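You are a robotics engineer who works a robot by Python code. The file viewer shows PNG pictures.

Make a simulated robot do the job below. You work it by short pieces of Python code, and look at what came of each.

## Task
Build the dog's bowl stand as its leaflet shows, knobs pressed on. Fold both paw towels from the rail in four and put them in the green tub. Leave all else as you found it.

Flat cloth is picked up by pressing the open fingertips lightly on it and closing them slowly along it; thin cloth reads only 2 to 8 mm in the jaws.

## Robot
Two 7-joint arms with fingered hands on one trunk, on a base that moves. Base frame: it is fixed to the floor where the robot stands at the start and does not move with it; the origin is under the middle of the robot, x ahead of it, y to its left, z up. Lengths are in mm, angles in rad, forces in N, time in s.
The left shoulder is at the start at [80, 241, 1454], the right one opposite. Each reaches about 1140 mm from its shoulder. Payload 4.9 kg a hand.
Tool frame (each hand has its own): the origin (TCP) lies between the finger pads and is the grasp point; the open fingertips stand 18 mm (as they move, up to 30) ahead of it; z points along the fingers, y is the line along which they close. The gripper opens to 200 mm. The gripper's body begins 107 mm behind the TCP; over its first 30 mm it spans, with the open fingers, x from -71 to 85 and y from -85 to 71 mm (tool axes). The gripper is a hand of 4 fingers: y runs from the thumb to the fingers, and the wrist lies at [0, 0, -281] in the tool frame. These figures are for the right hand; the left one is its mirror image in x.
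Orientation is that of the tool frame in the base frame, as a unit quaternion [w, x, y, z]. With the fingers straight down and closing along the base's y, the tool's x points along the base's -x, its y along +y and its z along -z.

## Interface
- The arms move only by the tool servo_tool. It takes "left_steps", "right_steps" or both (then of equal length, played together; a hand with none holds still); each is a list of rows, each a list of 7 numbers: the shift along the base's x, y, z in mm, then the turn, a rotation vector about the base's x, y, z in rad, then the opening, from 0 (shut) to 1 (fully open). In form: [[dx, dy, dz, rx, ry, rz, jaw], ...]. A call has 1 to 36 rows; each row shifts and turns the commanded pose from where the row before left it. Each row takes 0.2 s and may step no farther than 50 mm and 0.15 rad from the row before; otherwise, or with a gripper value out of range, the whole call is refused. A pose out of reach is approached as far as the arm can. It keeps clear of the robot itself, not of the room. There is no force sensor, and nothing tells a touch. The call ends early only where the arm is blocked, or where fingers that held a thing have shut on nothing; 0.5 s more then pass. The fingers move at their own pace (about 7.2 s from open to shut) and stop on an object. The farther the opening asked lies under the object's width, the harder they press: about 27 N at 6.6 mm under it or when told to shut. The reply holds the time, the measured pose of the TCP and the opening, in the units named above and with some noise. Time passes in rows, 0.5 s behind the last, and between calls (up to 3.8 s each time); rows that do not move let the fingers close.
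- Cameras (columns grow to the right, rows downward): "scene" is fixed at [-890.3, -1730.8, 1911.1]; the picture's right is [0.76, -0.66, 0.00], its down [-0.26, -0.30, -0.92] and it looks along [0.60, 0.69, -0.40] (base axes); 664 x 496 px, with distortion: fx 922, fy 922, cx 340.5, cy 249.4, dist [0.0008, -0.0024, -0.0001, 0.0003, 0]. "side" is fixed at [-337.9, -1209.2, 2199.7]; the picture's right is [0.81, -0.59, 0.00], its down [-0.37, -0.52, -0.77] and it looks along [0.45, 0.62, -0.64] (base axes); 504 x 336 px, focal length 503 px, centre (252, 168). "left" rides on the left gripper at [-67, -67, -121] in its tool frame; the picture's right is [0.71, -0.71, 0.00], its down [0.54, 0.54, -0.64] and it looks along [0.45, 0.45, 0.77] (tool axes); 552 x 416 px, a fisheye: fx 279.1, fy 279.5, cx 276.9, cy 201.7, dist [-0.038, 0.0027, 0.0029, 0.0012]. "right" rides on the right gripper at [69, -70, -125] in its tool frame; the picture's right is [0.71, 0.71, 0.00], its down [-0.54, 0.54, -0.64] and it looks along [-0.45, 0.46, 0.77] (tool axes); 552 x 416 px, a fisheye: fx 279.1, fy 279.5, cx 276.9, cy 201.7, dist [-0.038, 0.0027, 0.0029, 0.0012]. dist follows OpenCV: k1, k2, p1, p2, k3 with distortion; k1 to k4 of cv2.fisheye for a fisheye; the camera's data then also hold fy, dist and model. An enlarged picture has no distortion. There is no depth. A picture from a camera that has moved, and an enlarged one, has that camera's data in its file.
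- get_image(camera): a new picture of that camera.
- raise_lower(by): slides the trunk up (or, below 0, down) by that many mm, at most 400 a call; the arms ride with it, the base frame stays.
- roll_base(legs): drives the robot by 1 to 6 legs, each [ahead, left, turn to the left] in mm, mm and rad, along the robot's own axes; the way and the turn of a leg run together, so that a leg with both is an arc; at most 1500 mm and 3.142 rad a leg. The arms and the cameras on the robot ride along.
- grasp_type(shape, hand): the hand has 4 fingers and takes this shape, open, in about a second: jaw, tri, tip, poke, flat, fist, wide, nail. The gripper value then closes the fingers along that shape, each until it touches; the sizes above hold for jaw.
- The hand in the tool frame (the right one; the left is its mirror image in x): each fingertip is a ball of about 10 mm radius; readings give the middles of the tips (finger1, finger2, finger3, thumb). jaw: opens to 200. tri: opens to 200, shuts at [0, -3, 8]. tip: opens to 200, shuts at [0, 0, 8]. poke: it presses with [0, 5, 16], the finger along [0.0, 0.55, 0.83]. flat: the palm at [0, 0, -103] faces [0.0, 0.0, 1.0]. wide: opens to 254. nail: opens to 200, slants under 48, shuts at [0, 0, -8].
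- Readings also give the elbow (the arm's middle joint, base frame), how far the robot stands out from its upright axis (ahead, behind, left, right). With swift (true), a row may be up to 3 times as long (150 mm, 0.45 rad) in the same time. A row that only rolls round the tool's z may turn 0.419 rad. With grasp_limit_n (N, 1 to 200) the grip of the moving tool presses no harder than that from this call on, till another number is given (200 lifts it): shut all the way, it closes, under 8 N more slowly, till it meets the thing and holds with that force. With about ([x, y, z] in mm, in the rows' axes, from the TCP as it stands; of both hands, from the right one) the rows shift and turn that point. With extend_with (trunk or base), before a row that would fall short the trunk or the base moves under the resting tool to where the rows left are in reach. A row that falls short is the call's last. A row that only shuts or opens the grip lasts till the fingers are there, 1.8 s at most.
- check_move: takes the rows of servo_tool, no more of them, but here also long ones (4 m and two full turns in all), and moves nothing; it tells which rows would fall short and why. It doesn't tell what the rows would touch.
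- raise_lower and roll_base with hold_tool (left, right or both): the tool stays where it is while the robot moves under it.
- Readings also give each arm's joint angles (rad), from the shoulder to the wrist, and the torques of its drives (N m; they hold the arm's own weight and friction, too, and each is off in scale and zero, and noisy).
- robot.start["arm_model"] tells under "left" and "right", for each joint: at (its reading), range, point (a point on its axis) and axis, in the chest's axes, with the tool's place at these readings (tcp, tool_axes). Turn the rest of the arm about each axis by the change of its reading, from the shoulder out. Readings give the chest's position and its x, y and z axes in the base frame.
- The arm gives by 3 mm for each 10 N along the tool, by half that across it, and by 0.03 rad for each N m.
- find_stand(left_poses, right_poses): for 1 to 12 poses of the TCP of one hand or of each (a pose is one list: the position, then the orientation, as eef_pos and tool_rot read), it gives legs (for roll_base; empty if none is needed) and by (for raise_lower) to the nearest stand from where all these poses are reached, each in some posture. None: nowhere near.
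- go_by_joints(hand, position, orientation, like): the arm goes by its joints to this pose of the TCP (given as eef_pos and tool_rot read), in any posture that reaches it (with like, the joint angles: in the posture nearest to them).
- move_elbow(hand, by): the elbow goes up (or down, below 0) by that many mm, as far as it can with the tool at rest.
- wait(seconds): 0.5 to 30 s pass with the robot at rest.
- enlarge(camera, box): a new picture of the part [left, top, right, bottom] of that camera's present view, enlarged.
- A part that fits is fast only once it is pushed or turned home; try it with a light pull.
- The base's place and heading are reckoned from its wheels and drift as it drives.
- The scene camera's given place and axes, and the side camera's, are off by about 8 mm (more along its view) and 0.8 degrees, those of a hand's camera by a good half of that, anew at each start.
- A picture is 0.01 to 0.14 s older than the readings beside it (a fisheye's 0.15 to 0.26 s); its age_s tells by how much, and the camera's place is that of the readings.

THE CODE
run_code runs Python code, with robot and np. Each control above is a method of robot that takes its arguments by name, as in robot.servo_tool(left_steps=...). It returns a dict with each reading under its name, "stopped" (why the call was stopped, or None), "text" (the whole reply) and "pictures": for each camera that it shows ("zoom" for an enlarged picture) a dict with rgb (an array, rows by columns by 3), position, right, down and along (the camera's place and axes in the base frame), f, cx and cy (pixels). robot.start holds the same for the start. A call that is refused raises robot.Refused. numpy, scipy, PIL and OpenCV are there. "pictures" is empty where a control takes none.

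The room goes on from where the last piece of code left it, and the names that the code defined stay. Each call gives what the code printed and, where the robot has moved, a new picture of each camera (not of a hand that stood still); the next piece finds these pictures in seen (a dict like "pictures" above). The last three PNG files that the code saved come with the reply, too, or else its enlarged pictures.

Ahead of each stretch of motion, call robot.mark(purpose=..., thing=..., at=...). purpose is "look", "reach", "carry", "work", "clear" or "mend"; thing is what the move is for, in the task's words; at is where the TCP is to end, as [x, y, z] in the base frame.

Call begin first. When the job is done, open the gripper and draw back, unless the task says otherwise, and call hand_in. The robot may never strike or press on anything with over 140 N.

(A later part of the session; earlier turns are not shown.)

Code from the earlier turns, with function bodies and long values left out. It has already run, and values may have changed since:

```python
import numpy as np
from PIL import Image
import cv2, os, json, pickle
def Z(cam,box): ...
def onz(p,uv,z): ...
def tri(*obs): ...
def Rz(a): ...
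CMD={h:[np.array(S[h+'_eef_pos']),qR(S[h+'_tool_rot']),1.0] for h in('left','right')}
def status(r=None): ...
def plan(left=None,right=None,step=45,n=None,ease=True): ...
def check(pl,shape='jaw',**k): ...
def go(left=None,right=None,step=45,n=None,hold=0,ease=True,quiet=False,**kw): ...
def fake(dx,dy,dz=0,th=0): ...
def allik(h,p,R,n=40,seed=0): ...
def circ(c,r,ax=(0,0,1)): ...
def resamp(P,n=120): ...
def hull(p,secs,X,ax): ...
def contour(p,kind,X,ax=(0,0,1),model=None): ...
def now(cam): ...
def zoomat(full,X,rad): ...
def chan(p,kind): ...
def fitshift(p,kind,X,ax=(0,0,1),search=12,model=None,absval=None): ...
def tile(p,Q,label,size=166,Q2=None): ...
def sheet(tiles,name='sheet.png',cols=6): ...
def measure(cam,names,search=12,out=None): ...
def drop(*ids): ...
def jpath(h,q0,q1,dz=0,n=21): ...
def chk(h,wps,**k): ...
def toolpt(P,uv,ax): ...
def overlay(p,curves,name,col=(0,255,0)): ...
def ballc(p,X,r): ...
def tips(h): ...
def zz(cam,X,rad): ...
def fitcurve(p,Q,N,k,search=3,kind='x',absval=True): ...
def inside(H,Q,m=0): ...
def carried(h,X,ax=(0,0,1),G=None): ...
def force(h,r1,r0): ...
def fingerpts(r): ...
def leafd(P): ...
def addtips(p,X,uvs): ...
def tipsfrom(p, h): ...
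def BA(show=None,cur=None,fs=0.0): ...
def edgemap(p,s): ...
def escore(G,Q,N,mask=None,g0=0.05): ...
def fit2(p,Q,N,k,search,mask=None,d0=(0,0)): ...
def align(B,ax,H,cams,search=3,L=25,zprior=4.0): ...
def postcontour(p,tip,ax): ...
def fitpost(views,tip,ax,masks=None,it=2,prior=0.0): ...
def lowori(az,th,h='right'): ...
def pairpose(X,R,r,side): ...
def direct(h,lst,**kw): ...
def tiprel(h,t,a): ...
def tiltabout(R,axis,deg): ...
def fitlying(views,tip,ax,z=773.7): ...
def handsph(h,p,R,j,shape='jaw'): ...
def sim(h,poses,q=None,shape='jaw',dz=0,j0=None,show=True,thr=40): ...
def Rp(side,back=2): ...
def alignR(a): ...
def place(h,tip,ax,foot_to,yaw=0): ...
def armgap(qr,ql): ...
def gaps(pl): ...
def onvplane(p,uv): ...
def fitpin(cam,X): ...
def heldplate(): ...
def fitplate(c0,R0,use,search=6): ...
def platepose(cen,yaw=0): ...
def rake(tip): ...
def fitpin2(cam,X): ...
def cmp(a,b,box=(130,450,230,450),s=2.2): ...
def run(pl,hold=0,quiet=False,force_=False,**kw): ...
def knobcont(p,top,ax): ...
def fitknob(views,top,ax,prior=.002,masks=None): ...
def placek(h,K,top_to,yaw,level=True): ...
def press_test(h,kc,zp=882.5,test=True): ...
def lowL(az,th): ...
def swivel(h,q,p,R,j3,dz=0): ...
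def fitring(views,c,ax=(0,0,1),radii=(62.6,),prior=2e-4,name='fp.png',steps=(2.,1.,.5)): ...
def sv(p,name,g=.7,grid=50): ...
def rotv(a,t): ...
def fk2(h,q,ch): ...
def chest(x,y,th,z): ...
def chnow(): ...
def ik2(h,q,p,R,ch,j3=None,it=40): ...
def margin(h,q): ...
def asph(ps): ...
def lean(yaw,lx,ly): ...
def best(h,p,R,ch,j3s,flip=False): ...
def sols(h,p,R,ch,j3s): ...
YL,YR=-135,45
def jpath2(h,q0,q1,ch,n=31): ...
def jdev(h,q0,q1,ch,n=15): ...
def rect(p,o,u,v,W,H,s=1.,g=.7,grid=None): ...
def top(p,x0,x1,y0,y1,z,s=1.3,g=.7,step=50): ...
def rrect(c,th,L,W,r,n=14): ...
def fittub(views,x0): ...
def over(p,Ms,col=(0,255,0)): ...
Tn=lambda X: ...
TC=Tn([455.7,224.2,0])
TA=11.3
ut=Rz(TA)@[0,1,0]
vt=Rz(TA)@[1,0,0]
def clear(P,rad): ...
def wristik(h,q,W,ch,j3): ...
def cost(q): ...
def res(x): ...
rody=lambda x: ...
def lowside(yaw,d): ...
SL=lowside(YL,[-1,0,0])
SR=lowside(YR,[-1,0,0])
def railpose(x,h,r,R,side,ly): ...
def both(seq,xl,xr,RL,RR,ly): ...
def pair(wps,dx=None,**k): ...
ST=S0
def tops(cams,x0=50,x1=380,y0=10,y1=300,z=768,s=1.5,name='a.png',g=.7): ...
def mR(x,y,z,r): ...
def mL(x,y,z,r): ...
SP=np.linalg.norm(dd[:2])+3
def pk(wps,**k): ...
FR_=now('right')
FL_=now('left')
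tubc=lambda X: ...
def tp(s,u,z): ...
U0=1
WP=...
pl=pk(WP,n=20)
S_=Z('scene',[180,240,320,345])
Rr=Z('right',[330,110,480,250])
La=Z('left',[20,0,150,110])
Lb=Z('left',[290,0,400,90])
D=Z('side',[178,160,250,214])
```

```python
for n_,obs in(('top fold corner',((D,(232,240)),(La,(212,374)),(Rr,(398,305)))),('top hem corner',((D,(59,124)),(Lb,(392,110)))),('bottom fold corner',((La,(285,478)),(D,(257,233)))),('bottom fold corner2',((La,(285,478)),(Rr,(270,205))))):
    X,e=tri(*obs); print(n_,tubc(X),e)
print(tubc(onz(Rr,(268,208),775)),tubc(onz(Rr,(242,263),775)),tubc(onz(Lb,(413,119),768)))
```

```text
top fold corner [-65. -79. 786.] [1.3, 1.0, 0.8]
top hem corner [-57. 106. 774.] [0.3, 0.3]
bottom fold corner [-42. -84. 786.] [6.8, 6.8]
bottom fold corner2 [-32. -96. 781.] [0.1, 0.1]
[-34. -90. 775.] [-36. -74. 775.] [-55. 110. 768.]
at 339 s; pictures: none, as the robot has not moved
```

```python
U0=-3
UP=[(tp(50,U0,850),TA,-20,1,-14,0),(tp(54,U0,890),TA,-32,1,-14,0),(tp(60,U0,918),TA,-44,1,-14,0)]
DN=[(tp(58,U0,897),TA,-45,1,-14,0),(tp(25,U0,868),TA,-46,1,-14,0),(tp(-10,U0,850),TA,-47,1,-14,0),(tp(-34,U0,843),TA,-48,1,-14,0)]
pu=pk(UP,n=10); check(pu,j0=.05); gaps(pu)
pl=pk(UP+DN,n=22); check(pl,j0=.05); gaps(pl)
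```

```text
left 10 rows; ikerr 0.0002 q [-0.55  0.37  0.36  1.24  0.14 -0.86 -1.16] elbow [ -62.   74. 1157.] 
  hand {'orange': (-11, 5), 'tub': (23, 0)} arm {'rod': (46, 4), 'orange': (31, 0)}
right 10 rows; ikerr 0.0 q [ 0.57  1.16 -2.2   1.55  0.15 -1.06 -0.2 ] elbow [ 441. -264. 1360.] 
  hand {'tub': (12, 0)} arm {}
every row is in reach
left fingertips at the last pose, as now bent (base frame): [[502.0, 278.0, 907.0], [519.0, 282.0, 923.0], [518.0, 303.0, 923.0], [498.0, 302.0, 904.0]]
right fingertips at the last pose, as now bent (base frame): [[527.0, 158.0, 904.0], [522.0, 176.0, 909.0], [538.0, 179.0, 925.0], [547.0, 159.0, 920.0]]
arm gap [10, 9, 10, 10, 10, 10, 10, 10, 10, 10]
left 22 rows; ikerr 0.0002 q [-0.57  0.13  0.36  1.34  0.29 -0.67 -1.22] elbow [-162.   59. 1121.] 
  hand {'orange': (-11, 7), 'tub': (10, 21)} arm {'rod': (45, 5), 'orange': (30, 0)}
right 22 rows; ikerr 0.0001 q [ 0.55  0.94 -2.25  1.51 -0.1  -1.21 -0.11] elbow [ 386. -263. 1277.] 
  hand {'tub': (3, 21)} arm {}
every row is in reach
left fingertips at the last pose, as now bent (base frame): [[411.0, 260.0, 831.0], [426.0, 263.0, 849.0], [425.0, 285.0, 849.0], [406.0, 284.0, 828.0]]
right fingertips at the last pose, as now bent (base frame): [[436.0, 140.0, 829.0], [431.0, 158.0, 834.0], [445.0, 161.0, 851.0], [454.0, 140.0, 846.0]]
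arm gap [9, 10, 10, 10, 10, 10, 10, 10, 10, 10, 10, 10, 10, 10, 10, 10, 10, 10, 10, 10, 10, 10]
at 339 s; pictures: scene, side
```

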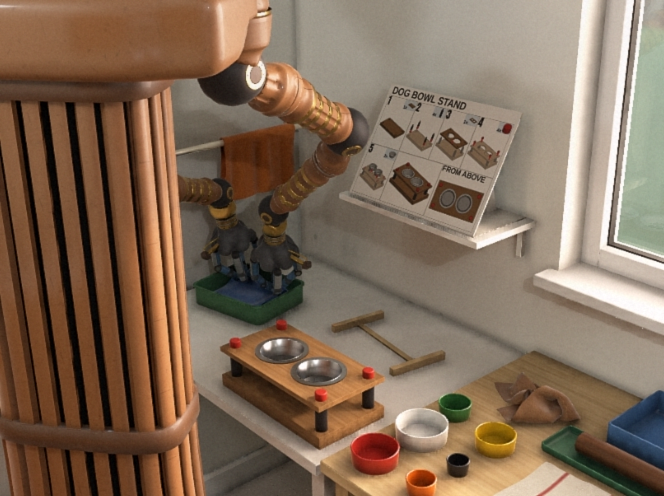

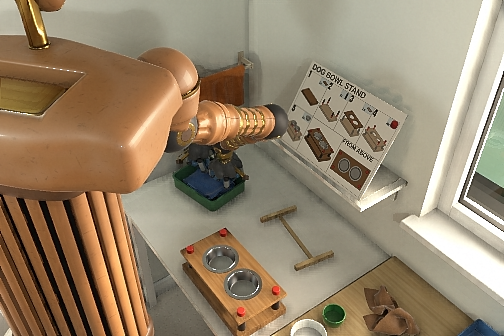

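```python
U0=-8
UP=[(tp(40,-3,850),TA,-24,1,-14,0),(tp(38,-7,888),TA,-38,1,-14,0),(tp(55,U0,914),TA,-46,1,-14,0)]
pu=pk(UP,n=11); check(pu,j0=.05)
robot.mark(purpose='mend',thing='folded blue paw towel, halves laid flush',at=tp(55,U0,914).tolist())
run(pu,hold=2)
D=Z('side',[150,130,270,230]); sv(D,'a.png',.6); S_=Z('scene',[190,215,340,330]); sv(S_,'b.png',.6)
```

```text
left 11 rows; ikerr 0.0002 q [-0.56  0.34  0.36  1.26  0.16 -0.82 -1.16] elbow [ -74.   70. 1151.] 
  hand {'orange': (3, 10), 'tub': (21, 0)} arm {'rod': (60, 3), 'orange': (36, 0)}
right 11 rows; ikerr 0.0002 q [ 0.58  1.14 -2.21  1.56  0.09 -1.1  -0.18] elbow [ 436. -269. 1350.] 
  hand {'tub': (11, 0)} arm {}
every row is in reach
left fingertips at the last pose, as now bent (base frame): [[499.0, 272.0, 902.0], [515.0, 276.0, 920.0], [513.0, 297.0, 919.0], [494.0, 297.0, 899.0]]
right fingertips at the last pose, as now bent (base frame): [[523.0, 153.0, 900.0], [518.0, 170.0, 905.0], [534.0, 173.0, 921.0], [543.0, 153.0, 917.0]]
t 341.2 stopped: None
left [503.1, 283.3, 912.6] err [ 1.2  0.4 -1.4] [0.006 0.005 0.003] w 23.6 elbow [-72.0, 67.1, 1152.0] q [-0.58  0.34  0.38  1.25  0.15 -0.8  -1.16]
right [526.7, 160.1, 912.5] err [ 0.2  0.4 -1.5] [0.003 0.003 0.007] w 26.7 elbow [435.0, -272.0, 1348.0] q [ 0.58  1.13 -2.21  1.55  0.08 -1.09 -0.18]
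chest [-161.5, -201.5, 1560.3] base [-167.4, -203.5, 0.677]
at 341 s; pictures: scene, right, left, side, a.png, b.png
```

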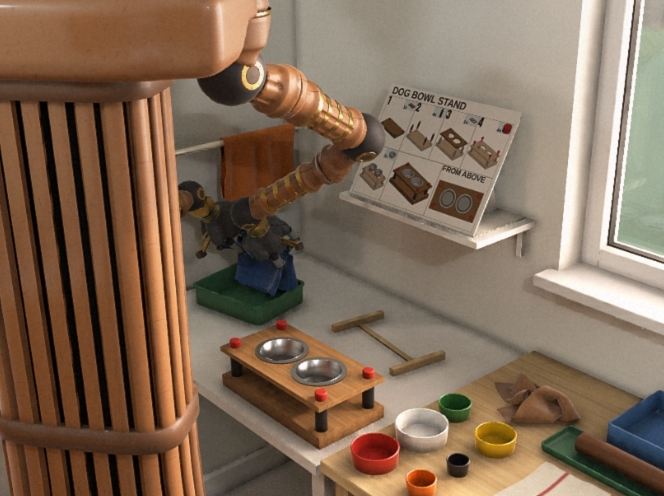

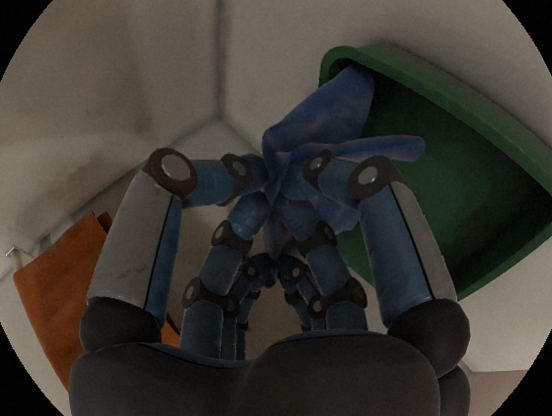

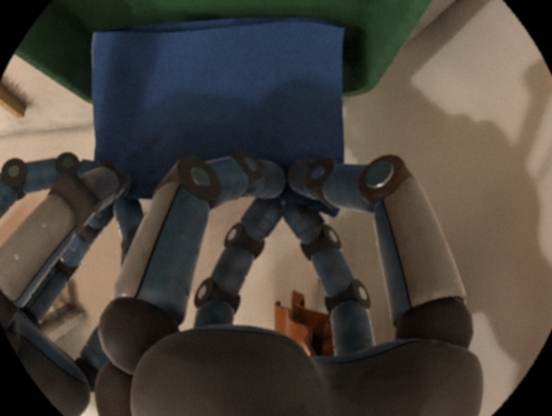

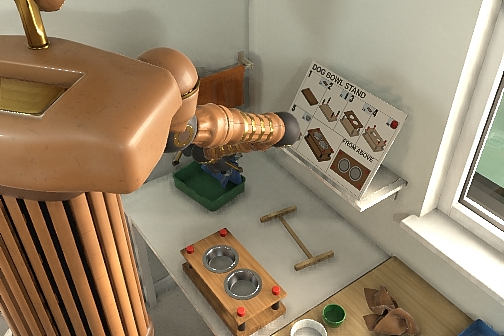

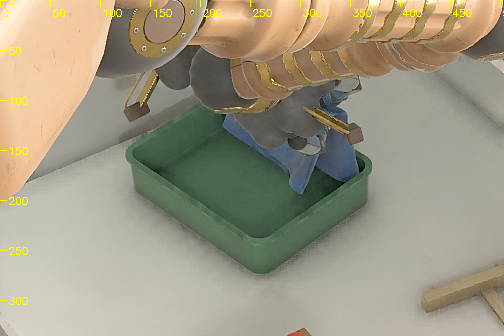

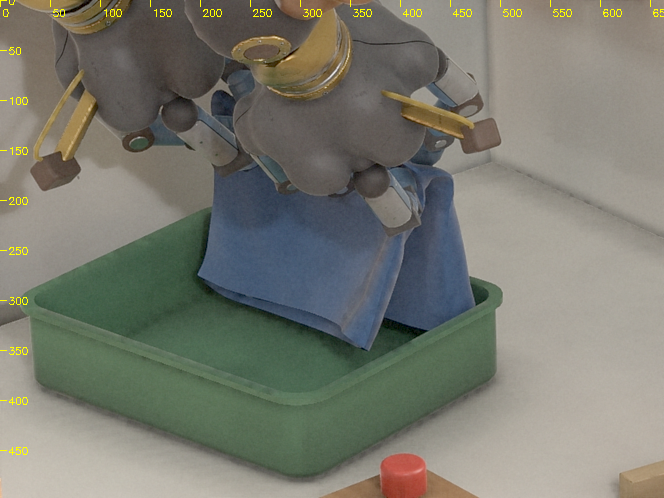

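```python
FR_=now('right'); FL_=now('left')
for n_,obs in(('near fold',((D,(301,194)),(FR_,(424,147)),(S_,(369,350)),(FL_,(95,33)))),('near hem',((S_,(198,274)),(FL_,(343,28)))),('far fold',((D,(352,180)),(FR_,(365,66))))):
    X,e=tri(*obs); print(n_,tubc(X),e)
print('hands',tubc(ST['left_eef_pos']),tubc(ST['right_eef_pos']))
DN=[(tp(75,U0,905),TA,-50,1,-14,0),(tp(95,U0,897),TA,-54,1,-14,0),(tp(92,U0,886),TA,-54,1,-14,0),(tp(55,U0,866),TA,-50,1,-14,0),(tp(5,U0,850),TA,-46,1,-14,0),(tp(-34,U0,843),TA,-46,1,-14,0)]
pl=pk(DN,n=16); check(pl,j0=.05)
```

```text
near fold [ 10. -81. 799.] [1.8, 3.9, 2.4, 1.1]
near hem [ 39.  94. 794.] [0.1, 0.1]
far fold [  74. -114.  799.] [2.3, 2.3]
hands [ 56.  55. 913.] [ 55. -70. 912.]
left 16 rows; ikerr 0.0001 q [-0.6   0.14  0.37  1.34  0.24 -0.71 -1.19] elbow [-156.   58. 1123.] 
  hand {'orange': (-2, 2), 'tub': (12, 15)} arm {'rod': (74, 0)}
right 16 rows; ikerr 0.0001 q [ 0.57  0.95 -2.25  1.52 -0.07 -1.18 -0.13] elbow [ 390. -271. 1281.] 
  hand {'tub': (4, 15)} arm {}
every row is in reach
left fingertips at the last pose, as now bent (base frame): [[413.0, 257.0, 832.0], [428.0, 259.0, 847.0], [426.0, 278.0, 848.0], [409.0, 277.0, 829.0]]
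right fingertips at the last pose, as now bent (base frame): [[436.0, 135.0, 831.0], [431.0, 152.0, 834.0], [447.0, 155.0, 850.0], [455.0, 135.0, 846.0]]
at 343 s; pictures: scene, side
```

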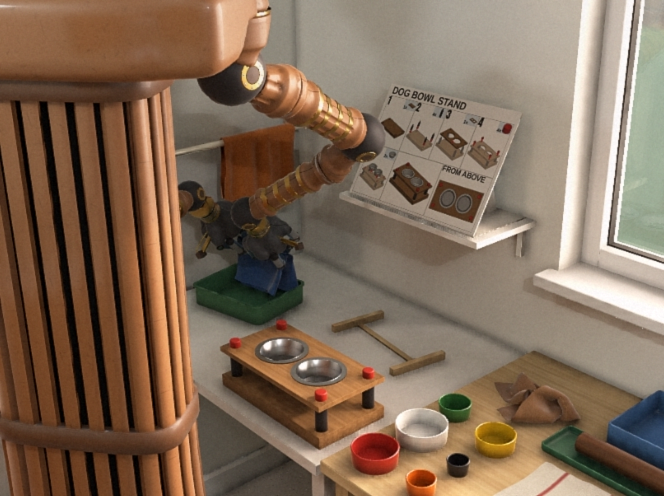

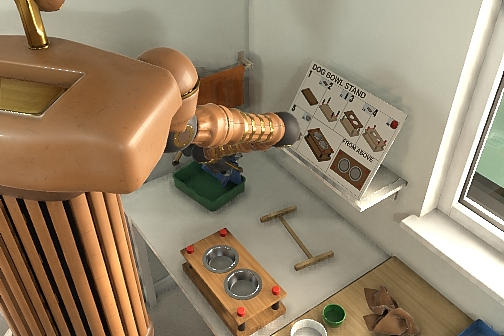

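```python
U0=-2
A=[(tp(82,-4,902),TA,-51,1,-14,0),(tp(104,U0,892),TA,-55,1,-14,0),(tp(104,U0,882),TA,-55,1,-14,0)]
pl=pk(A,n=7); check(pl,j0=.05); run(pl,hold=1,quiet=True)
FR_=now('right'); FL_=now('left'); S_=Z('scene',[190,215,340,330])
Image.fromarray(np.hstack([sv(FR_,None,.55),sv(FL_,None,.6)])).save('a.png'); sv(S_,'b.png',.6)
```

```text
left 7 rows; ikerr 0.0002 q [-0.5   0.44  0.34  0.95  0.37 -0.48 -1.4 ] elbow [ -39.   88. 1171.] 
  hand {'orange': (-1, 3), 'tub': (37, 6)} arm {'rod': (73, 0)}
right 7 rows; ikerr 0.0001 q [ 0.51  1.05 -2.21  1.32 -0.1  -1.05 -0.11] elbow [ 409. -244. 1317.] 
  hand {'tub': (34, 6)} arm {}
every row is in reach
left fingertips at the last pose, as now bent (base frame): [[548.0, 290.0, 870.0], [562.0, 292.0, 887.0], [559.0, 311.0, 889.0], [545.0, 311.0, 868.0]]
right fingertips at the last pose, as now bent (base frame): [[572.0, 168.0, 869.0], [567.0, 186.0, 872.0], [579.0, 188.0, 891.0], [589.0, 168.0, 887.0]]
at 345 s; pictures: scene, right, left, side, a.png, b.png
```

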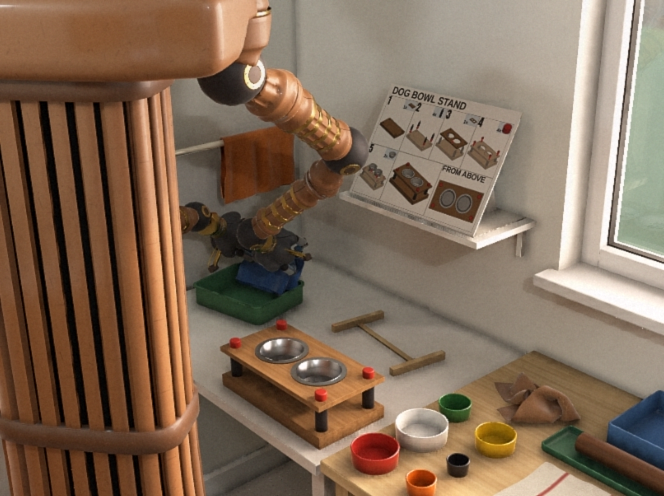

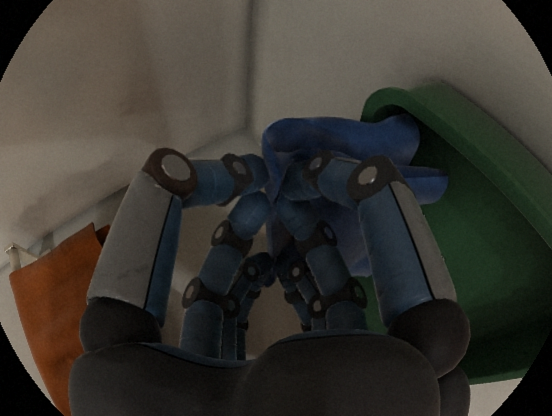

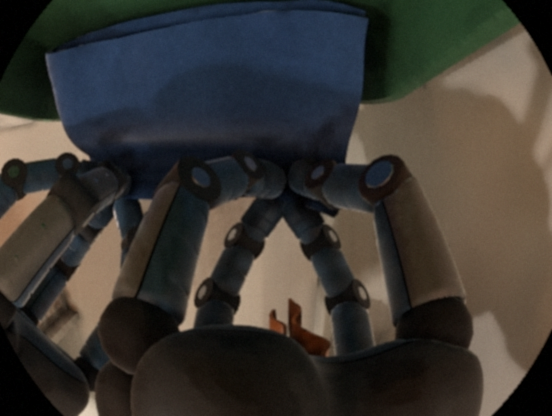

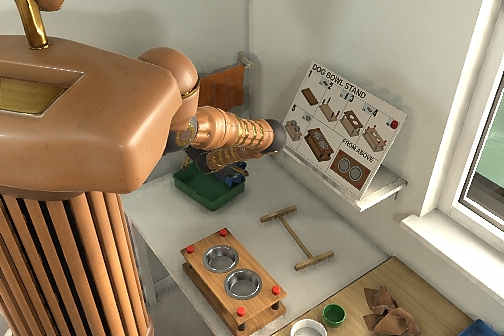

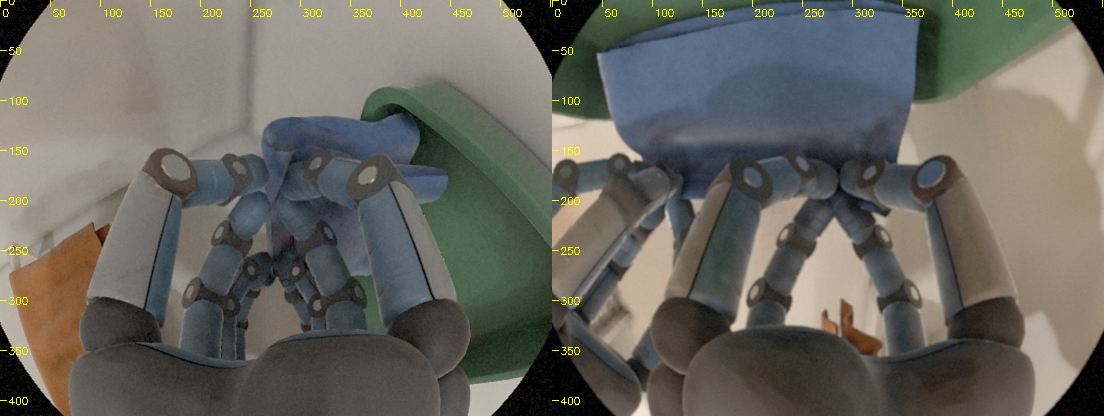

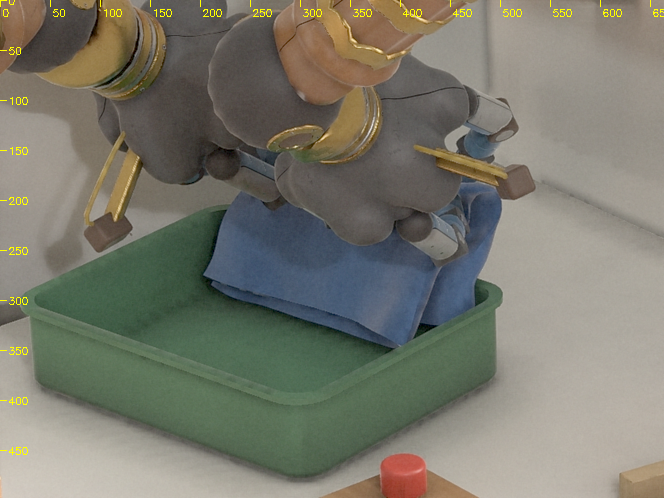

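```python
OUT=[(tp(128,-22,915),TA,-58,0,-14,0),(tp(160,-40,936),TA,-60,0,-14,0),(tp(170,-44,915),TA,-60,0,-14,0)]
IN=[(tp(150,-38,902),TA,-58,0,-14,0),(tp(100,-22,893),TA,-54,1,-14,0),(tp(50,-8,876),TA,-50,1,-14,0),(tp(0,-2,856),TA,-46,1,-14,0),(tp(-44,-2,847),TA,-44,1,-14,0)]
pl=pk(OUT,n=9); check(pl,j0=.05); gaps(pl)
pl=pk(OUT+IN,n=28); check(pl,j0=.05)
```

```text
left 9 rows; ikerr 0.0 q [-0.52  0.58  0.31  0.75  0.34 -0.3  -1.37] elbow [  15.   90. 1207.] 
  hand {'orange': (-7, 3)} arm {}
right 9 rows; ikerr 0.0002 q [ 0.59  1.1  -2.23  1.3  -0.18 -1.   -0.09] elbow [ 428. -273. 1336.] 
  hand {'tub': (39, 0)} arm {}
every row is in reach
left fingertips at the last pose, as now bent (base frame): [[623.0, 262.0, 903.0], [634.0, 264.0, 921.0], [631.0, 282.0, 923.0], [619.0, 283.0, 901.0]]
right fingertips at the last pose, as now bent (base frame): [[646.0, 140.0, 902.0], [640.0, 158.0, 905.0], [652.0, 160.0, 924.0], [662.0, 140.0, 921.0]]
arm gap [10, 10, 9, 9, 9, 9, 9, 9, 9]
left 28 rows; ikerr 0.0002 q [-0.59  0.13  0.37  1.38  0.23 -0.77 -1.17] elbow [-161.   58. 1122.] 
  hand {'orange': (-7, 3), 'tub': (15, 27)} arm {}
right 28 rows; ikerr 0.0003 q [ 0.56  0.97 -2.24  1.55 -0.02 -1.18 -0.13] elbow [ 393. -266. 1287.] 
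  hand {'tub': (11, 27)} arm {}
every row is in reach
left fingertips at the last pose, as now bent (base frame): [[401.0, 260.0, 835.0], [417.0, 263.0, 850.0], [415.0, 281.0, 851.0], [397.0, 281.0, 833.0]]
right fingertips at the last pose, as now bent (base frame): [[425.0, 139.0, 834.0], [420.0, 156.0, 838.0], [436.0, 159.0, 853.0], [445.0, 139.0, 848.0]]
at 345 s; pictures: scene, side
```

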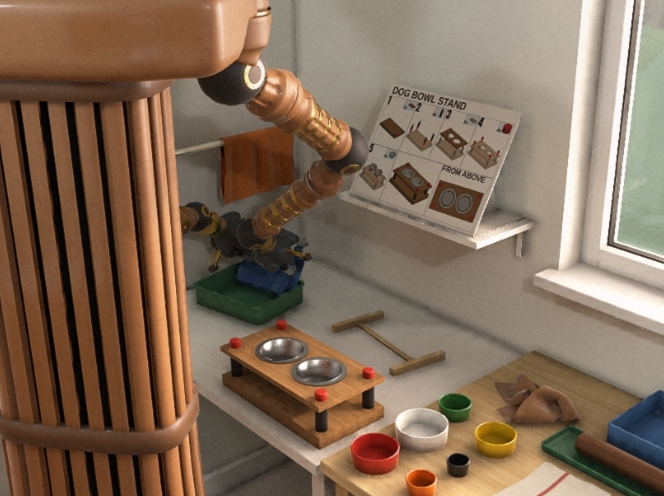

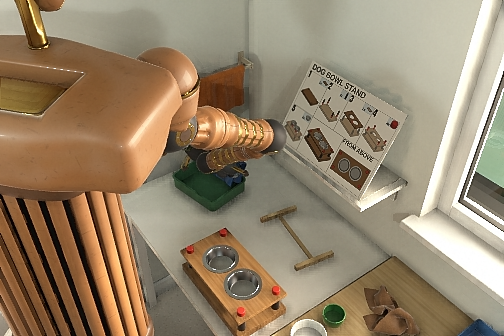

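```python
OUT=[(tp(116,-10,912),TA,-57,0,-14,0),(tp(140,-28,934),TA,-58,0,-14,0),(tp(168,-40,934),TA,-58,0,-14,0),(tp(172,-42,914),TA,-57,0,-14,0)]
pl=pk(OUT,n=10); check(pl,j0=.05); run(pl,hold=2)
FR_=now('right'); FL_=now('left'); S_=Z('scene',[200,205,350,320])
sv(S_,'b.png',.6)
```

```text
left 10 rows; ikerr 0.0003 q [-0.53  0.6   0.34  0.74  0.24 -0.36 -1.3 ] elbow [  24.   89. 1214.] 
  hand {'orange': (-13, 3)} arm {'orange': (79, 9)}
right 10 rows; ikerr 0.0003 q [ 0.58  1.12 -2.23  1.31 -0.11 -0.96 -0.12] elbow [ 432. -271. 1344.] 
  hand {} arm {}
every row is in reach
left fingertips at the last pose, as now bent (base frame): [[623.0, 264.0, 902.0], [636.0, 266.0, 920.0], [633.0, 284.0, 921.0], [620.0, 285.0, 900.0]]
right fingertips at the last pose, as now bent (base frame): [[647.0, 142.0, 901.0], [641.0, 160.0, 904.0], [654.0, 162.0, 923.0], [664.0, 142.0, 919.0]]
t 347.9 stopped: None
left [625.0, 273.3, 911.7] err [ 1.7  0.8 -2.3] [ 0.004 -0.001  0.004] w 23.6 elbow [25.0, 90.0, 1216.0] q [-0.52  0.61  0.33  0.72  0.25 -0.34 -1.3 ]
right [647.6, 149.3, 912.2] err [-0.3  0.  -1.8] [-0.002 -0.003  0.008] w 26.7 elbow [431.0, -275.0, 1340.0] q [ 0.59  1.11 -2.22  1.31 -0.13 -0.96 -0.12]
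chest [-160.4, -201.6, 1560.6] base [-167.4, -203.5, 0.677]
at 348 s; pictures: scene, right, left, side, b.png
```

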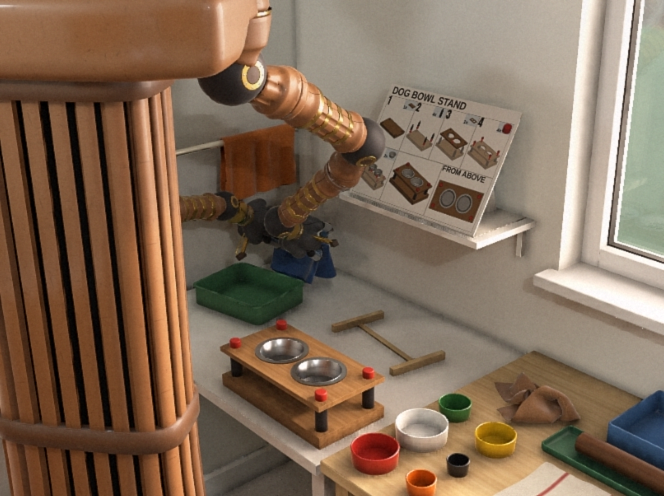

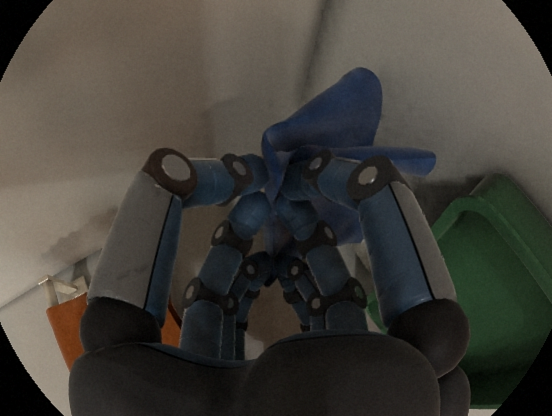

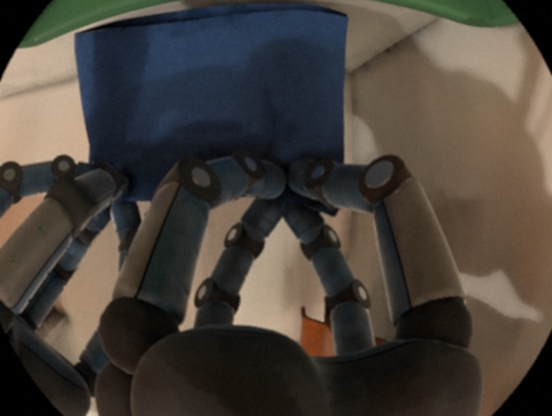

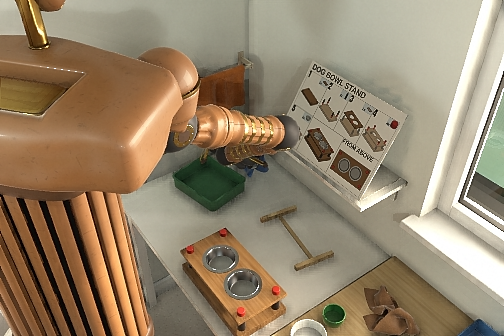

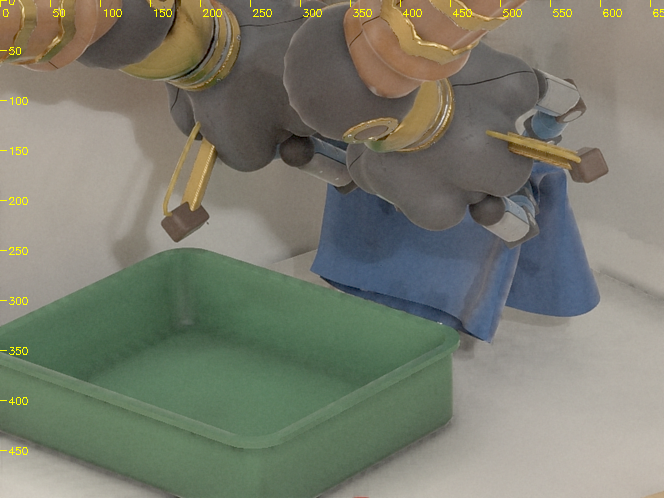

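```python
IN=[(tp(158,-30,902),TA,-57,0,-14,0),(tp(105,-10,892),TA,-54,1,-14,0),(tp(50,0,875),TA,-50,1,-14,0),(tp(0,2,856),TA,-47,1,-14,0),(tp(-44,1,846),TA,-46,1,-14,0)]
pl=pk(IN,n=18); check(pl,j0=.05)
robot.mark(purpose='carry',thing='folded blue paw towel into the green tub',at=tp(-44,1,846).tolist())
run(pl,hold=2)
FR_=now('right'); FL_=now('left'); S_=Z('scene',[180,225,330,340]); D=Z('side',[165,140,260,215])
Image.fromarray(np.hstack([sv(FR_,None,.5),sv(FL_,None,.6)])).save('a.png'); sv(S_,'b.png',.6); sv(D,'c.png',.6)
```

```text
left 18 rows; ikerr 0.0001 q [-0.55  0.12  0.34  1.38  0.27 -0.73 -1.2 ] elbow [-167.   59. 1121.] 
  hand {'orange': (1, 0), 'tub': (12, 17)} arm {}
right 18 rows; ikerr 0.0001 q [ 0.55  0.95 -2.24  1.53 -0.06 -1.21 -0.13] elbow [ 388. -264. 1280.] 
  hand {'tub': (7, 17)} arm {}
every row is in reach
left fingertips at the last pose, as now bent (base frame): [[401.0, 263.0, 835.0], [417.0, 266.0, 850.0], [415.0, 284.0, 851.0], [398.0, 284.0, 832.0]]
right fingertips at the last pose, as now bent (base frame): [[424.0, 142.0, 833.0], [420.0, 159.0, 837.0], [435.0, 162.0, 853.0], [444.0, 142.0, 849.0]]
t 354.8 stopped: None
left [404.2, 273.3, 844.4] err [ 1.2  1.  -1.6] [ 0.003 -0.003 -0.003] w 23.2 elbow [-164.0, 58.0, 1122.0] q [-0.57  0.13  0.36  1.36  0.28 -0.71 -1.22]
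right [428.1, 149.4, 844.7] err [ 0.4  0.3 -1.3] [0.003 0.001 0.009] w 24.8 elbow [387.0, -265.0, 1280.0] q [ 0.55  0.95 -2.24  1.52 -0.07 -1.19 -0.12]
chest [-162.7, -201.5, 1560.8] base [-167.4, -203.5, 0.677]
at 355 s; pictures: scene, right, left, side, a.png, b.png, c.png
```

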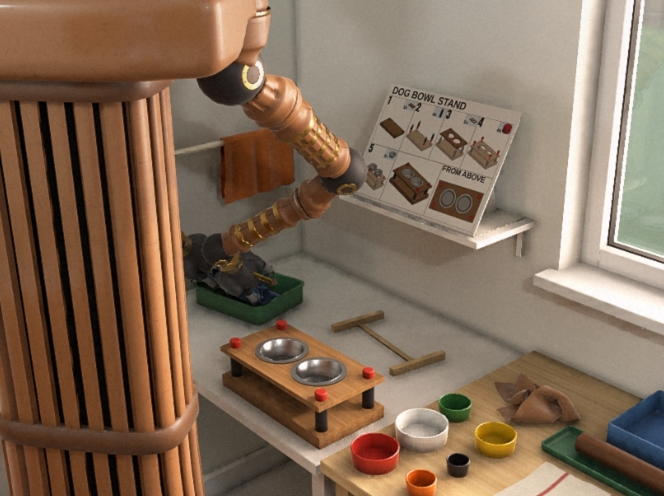

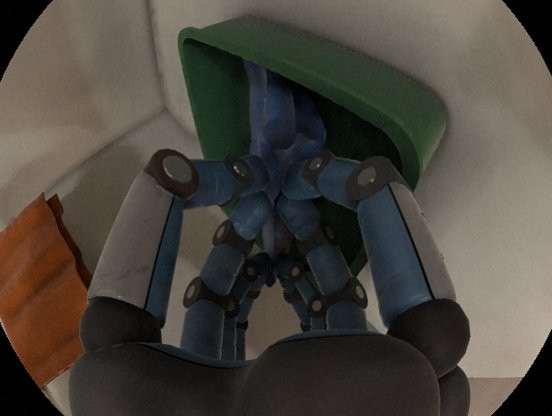

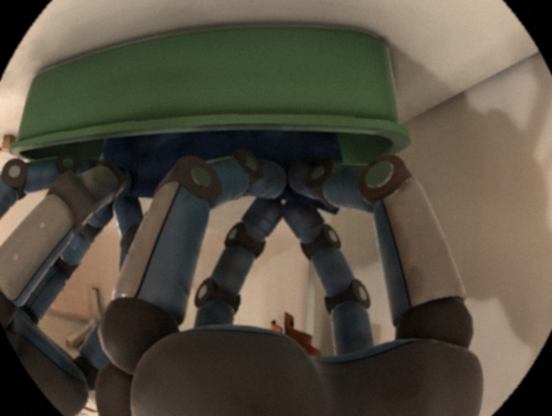

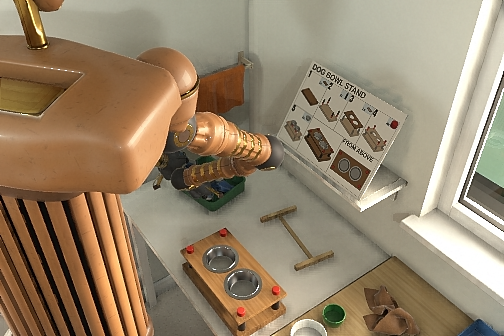

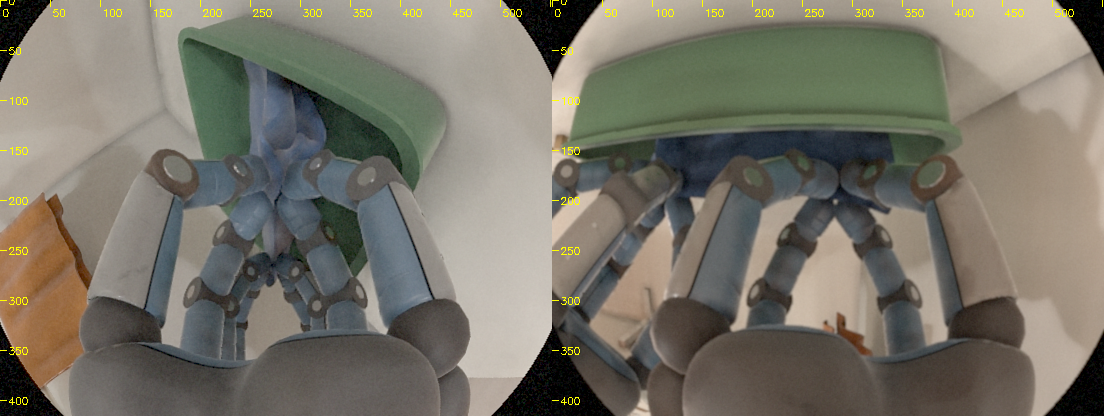

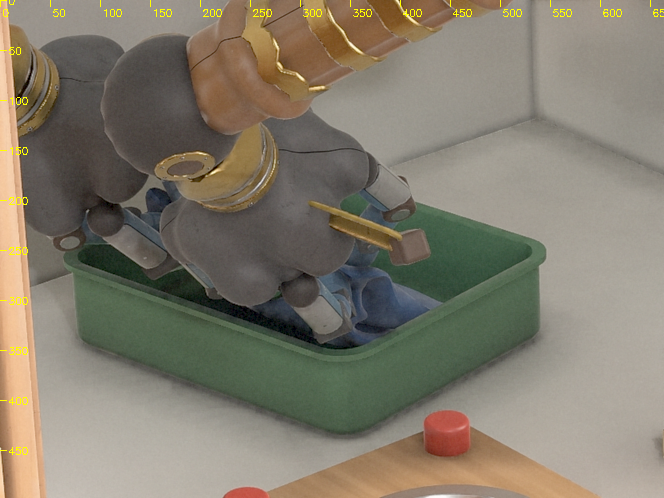

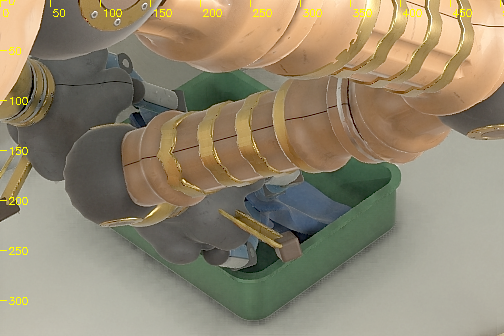

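```python
Rr=Z('right',[200,40,360,200]); sv(Rr,'a.png',.45); S2=Z('scene',[240,270,310,322]); sv(S2,'b.png',.5); D2=Z('side',[200,170,248,206]); sv(D2,'c.png',.5)
print(tubc(onz(D,(351,208),780)),tubc(onz(D,(308,183),780)),tubc(onz(S_,(443,305),785)))
```

```text
[ 59. -94. 780.] [ 57. -38. 780.] [ 44. -80. 785.]
at 355 s; pictures: a.png, b.png, c.png
```

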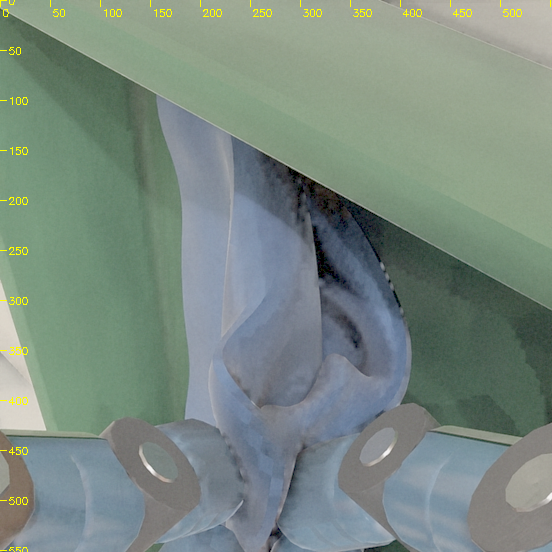

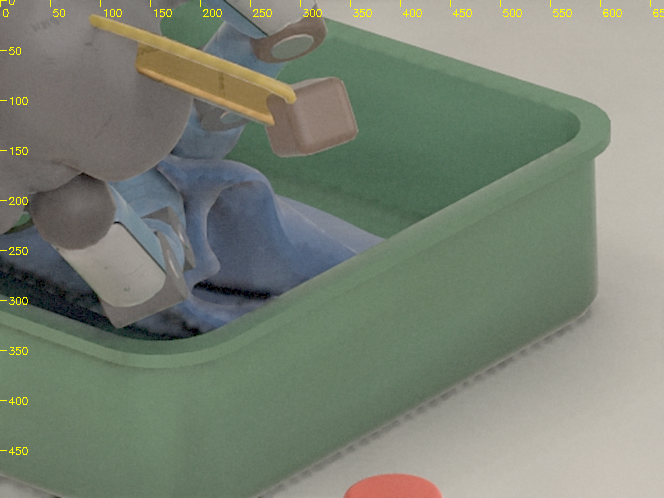

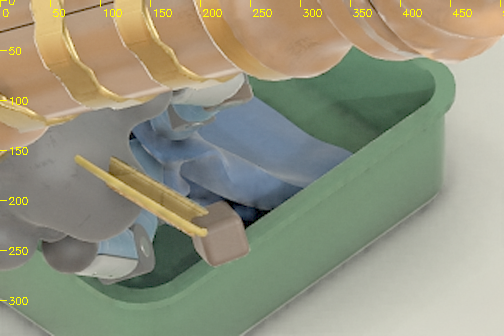

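```python
def pk2(wps,**k):
    Lw=[];Rw=[]
    for m,sp,lx,ll,lr,j in wps:
        Rh=Rz(TA); Rx_=rotv([0,1,0],np.radians(lx))
        Lw.append((np.array(m,float)+ut*sp/2,Rh@Rx_@lean(YL,0,ll),j)); Rw.append((np.array(m,float)-ut*sp/2,Rh@Rx_@lean(YR,0,lr),j))
    return Lw,Rw
Lw,Rw=pk2([(tp(-45,1,848),SP+3,-46,1,-14,.13),(tp(-47,1,852),SP+12,-46,2,-14,.2),(tp(-58,1,863),SP+20,-45,2,-14,.22),(tp(-78,1,885),SP+28,-40,2,-13,.22),(tp(-92,1,915),SP+36,-34,1,-12,.22)])
pl={**direct('left',Lw),**direct('right',Rw)}; check(pl,j0=.1); gaps(pl)
robot.mark(purpose='clear',thing='blue paw towel',at=tp(-92,1,915).tolist())
run(pl,hold=2)
FR_=now('right'); FL_=now('left'); S_=Z('scene',[180,225,330,340]); D=Z('side',[165,140,260,215])
Image.fromarray(np.hstack([sv(FR_,None,.5),sv(FL_,None,.6)])).save('a.png'); sv(S_,'b.png',.6); sv(D,'c.png',.6)
```

```text
left 5 rows; ikerr 0.0003 q [-0.56  0.11  0.37  1.64  0.15 -1.18 -1.11] elbow [-171.   60. 1121.] 
  hand {'tub': (9, 1)} arm {'rod': (42, 4)}
right 5 rows; ikerr 0.0001 q [ 0.63  1.08 -2.2   1.82  0.23 -1.27 -0.21] elbow [ 425. -289. 1331.] 
  hand {'tub': (4, 0)} arm {}
every row is in reach
left fingertips at the last pose, as now bent (base frame): [[349.0, 271.0, 905.0], [367.0, 274.0, 916.0], [364.0, 293.0, 916.0], [345.0, 292.0, 902.0]]
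right fingertips at the last pose, as now bent (base frame): [[379.0, 115.0, 903.0], [375.0, 131.0, 906.0], [392.0, 135.0, 919.0], [401.0, 115.0, 914.0]]
arm gap [13, 23, 31, 37, 44]
t 356.6 stopped: None
left [353.2, 281.8, 913.3] err [ 0.8  1.2 -1.7] [0.005 0.001 0.002] w 44.3 elbow [-172.0, 59.0, 1120.0] q [-0.55  0.11  0.35  1.64  0.15 -1.17 -1.11]
right [383.7, 122.2, 914.1] err [-0.4  0.2 -0.9] [0.001 0.003 0.004] w 43.1 elbow [423.0, -296.0, 1322.0] q [ 0.64  1.06 -2.19  1.82  0.21 -1.28 -0.23]
chest [-162.9, -201.4, 1559.9] base [-167.4, -203.5, 0.677]
at 357 s; pictures: scene, right, left, side, a.png, b.png, c.png
```

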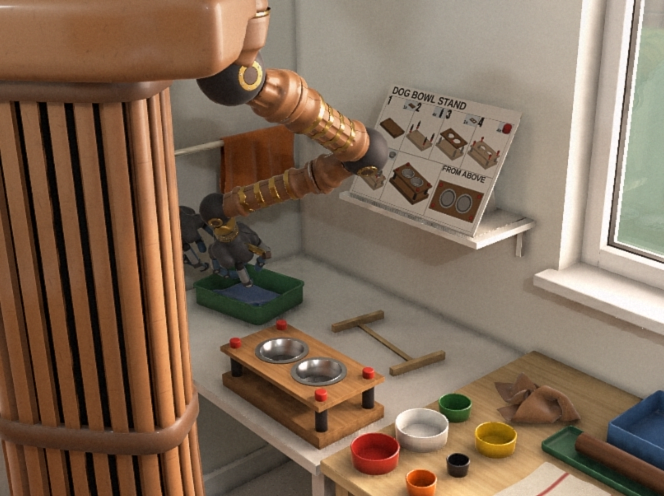

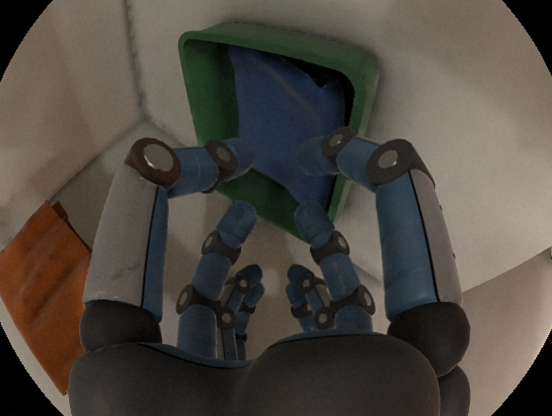

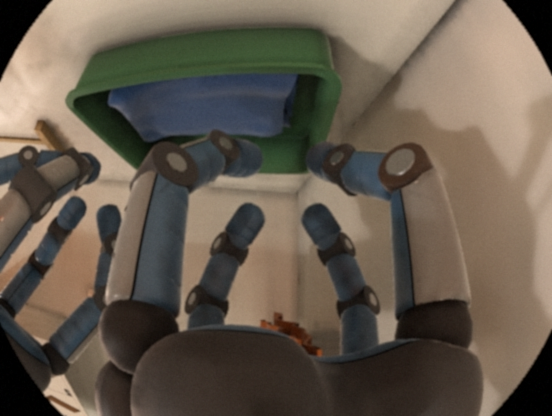

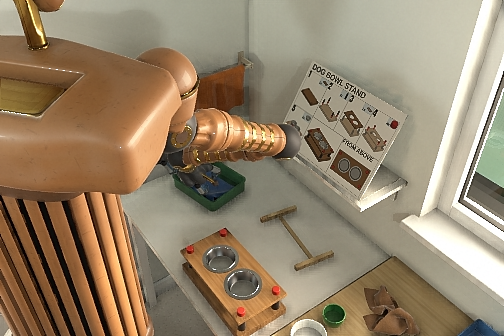

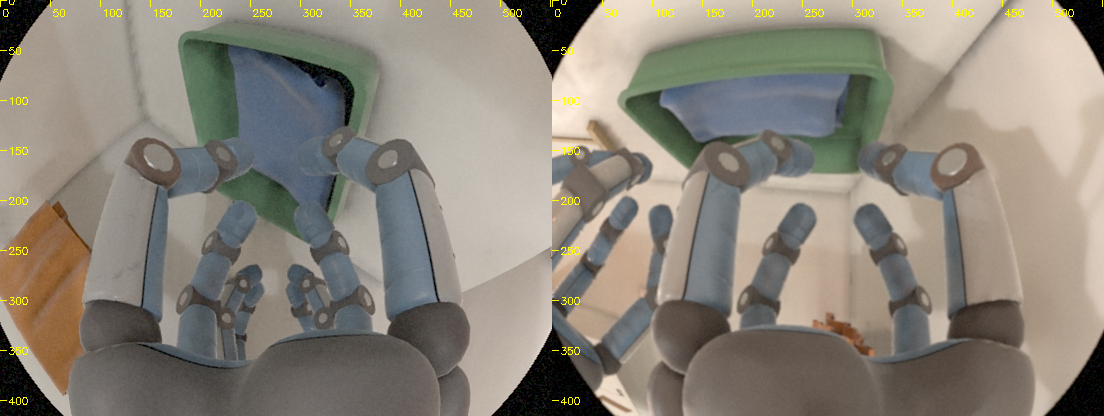

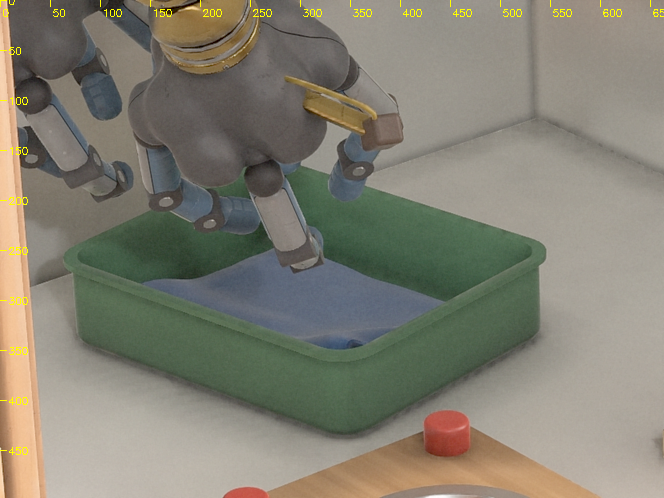

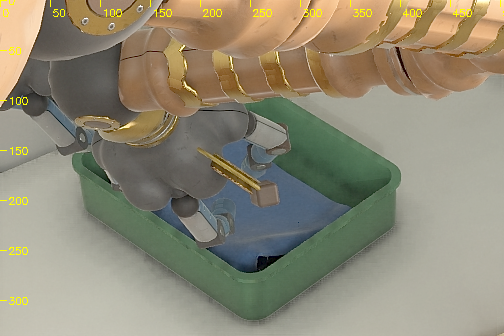

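```python
LY=-12; RLr=lean(YL,-22,LY); RRr=lean(YR,-22,LY); xl,xr=492,686
pl=plan(left=[((365,225,1020),Rz(7)@lean(YL,-30,-6),.3),((420,215,1190),lean(YL,-26,-14),.31),((470,262,1275),lean(YL,-22,-14),.31),(railpose(xl,52,41,RLr,SL,LY),RLr,.31)],
        right=[((500,130,1015),Rz(7)@lean(YR,-30,-12),.3),((615,190,1190),lean(YR,-26,-14),.31),((668,260,1275),lean(YR,-22,-14),.31),(railpose(xr,52,41,RRr,SR,LY),RRr,.31)],n=18)
check(pl); gaps(pl)
```

```text
left 18 rows; ikerr 0.0 q [-0.47  0.85  0.2   1.43 -0.2  -1.83 -1.29] elbow [  96.  117. 1296.] 
  hand {'wally': (25, 17), 'rod': (33, 17)} arm {'rod': (49, 0)}
right 18 rows; ikerr 0.0001 q [ 0.24  1.57 -1.68  0.82  1.33 -1.19 -0.99] elbow [ 432. -115. 1557.] 
  hand {'wally': (27, 17), 'rod': (33, 17)} arm {}
every row is in reach
left fingertips at the last pose, as now bent (base frame): [[499.0, 301.0, 1249.0], [541.0, 298.0, 1265.0], [541.0, 342.0, 1275.0], [499.0, 345.0, 1258.0]]
right fingertips at the last pose, as now bent (base frame): [[692.0, 300.0, 1250.0], [692.0, 342.0, 1259.0], [734.0, 340.0, 1275.0], [734.0, 295.0, 1266.0]]
arm gap [36, 36, 26, 5, 0, 5, 12, 22, 34, 44, 44, 47, 50, 52, 55, 57, 59, 60]
at 357 s; pictures: scene, side
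```

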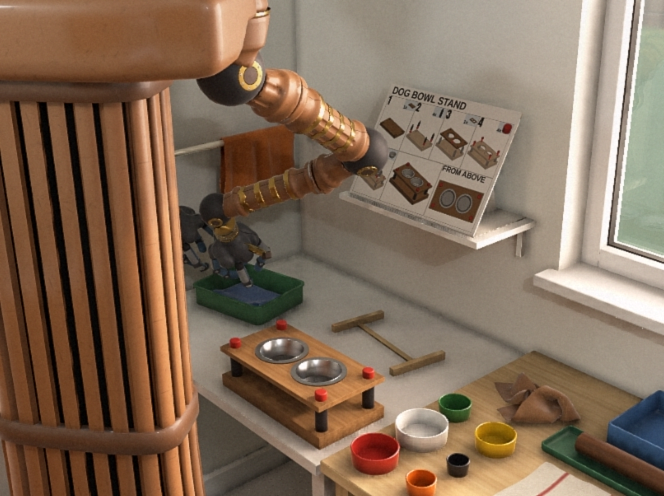

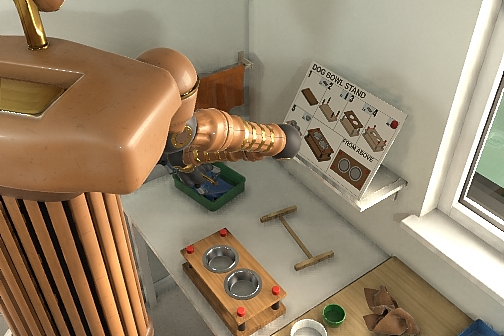

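```python
pl=plan(left=[((352,248,990),Rz(7)@lean(YL,-28,-2),.3),((372,228,1080),lean(YL,-20,-6),.31)],
        right=[((455,92,985),Rz(7)@lean(YR,-26,-12),.3),((535,98,1075),lean(YR,-18,-12),.31)],n=7)
check(pl); gaps(pl)
robot.mark(purpose='reach',thing='orange paw towel on the rail',at=[xr,330,1220])
run(pl,hold=1)
FR_=now('right'); FL_=now('left'); FD=now('side'); FS=now('scene')
zs=[zoomat(f,tp(0,0,780),150) for f in(FR_,FL_,FD)]
def tubview(p,z=782,s=1.7,g=.55):
    im=rect(p,tp(-115,135,z),vt,-ut,230,270,s,g)
    for a in range(-100,101,50):
        cv2.putText(im,str(a),(int((a+115)*s)-10,10),0,.35,(255,255,0),1); cv2.putText(im,str(a),(0,int((135-a)*s)+4),0,.35,(255,255,0),1)
        for b in range(-100,101,50): cv2.drawMarker(im,(int((a+115)*s),int((135-b)*s)),(255,255,0),cv2.MARKER_CROSS,5,1)
    return im
Image.fromarray(np.hstack([tubview(p) for p in zs if p is not None])).save('a.png')
```

```text
left 7 rows; ikerr 0.0 q [-0.59  0.35  0.26  1.81 -0.07 -1.79 -1.18] elbow [ -69.   62. 1153.] 
  hand {} arm {'rod': (44, 0)}
right 7 rows; ikerr 0.0 q [ 0.78  1.42 -1.94  1.81  0.94 -1.14 -0.4 ] elbow [ 485. -347. 1479.] 
  hand {'shelf': (37, 6)} arm {}
every row is in reach
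left fingertips at the last pose, as now bent (base frame): [[354.0, 208.0, 1061.0], [397.0, 206.0, 1077.0], [397.0, 251.0, 1082.0], [355.0, 253.0, 1066.0]]
right fingertips at the last pose, as now bent (base frame): [[517.0, 80.0, 1055.0], [517.0, 123.0, 1064.0], [559.0, 121.0, 1078.0], [559.0, 77.0, 1068.0]]
arm gap [45, 59, 52, 39, 37, 41, 44]
t 359.3 stopped: None
left [373.5, 229.0, 1078.7] err [ 1.5  1.  -1.3] [ 0.004 -0.001 -0.001] w 62.0 elbow [-69.0, 59.0, 1153.0] q [-0.6   0.35  0.28  1.82 -0.07 -1.78 -1.19]
right [535.0, 98.5, 1073.3] err [ 0.   0.5 -1.7] [0.007 0.004 0.002] w 61.1 elbow [478.0, -361.0, 1442.0] q [ 0.81  1.33 -1.87  1.82  0.88 -1.22 -0.46]
chest [-161.2, -202.2, 1560.2] base [-167.4, -203.5, 0.677]
at 359 s; pictures: scene, right, left, side, a.png
```

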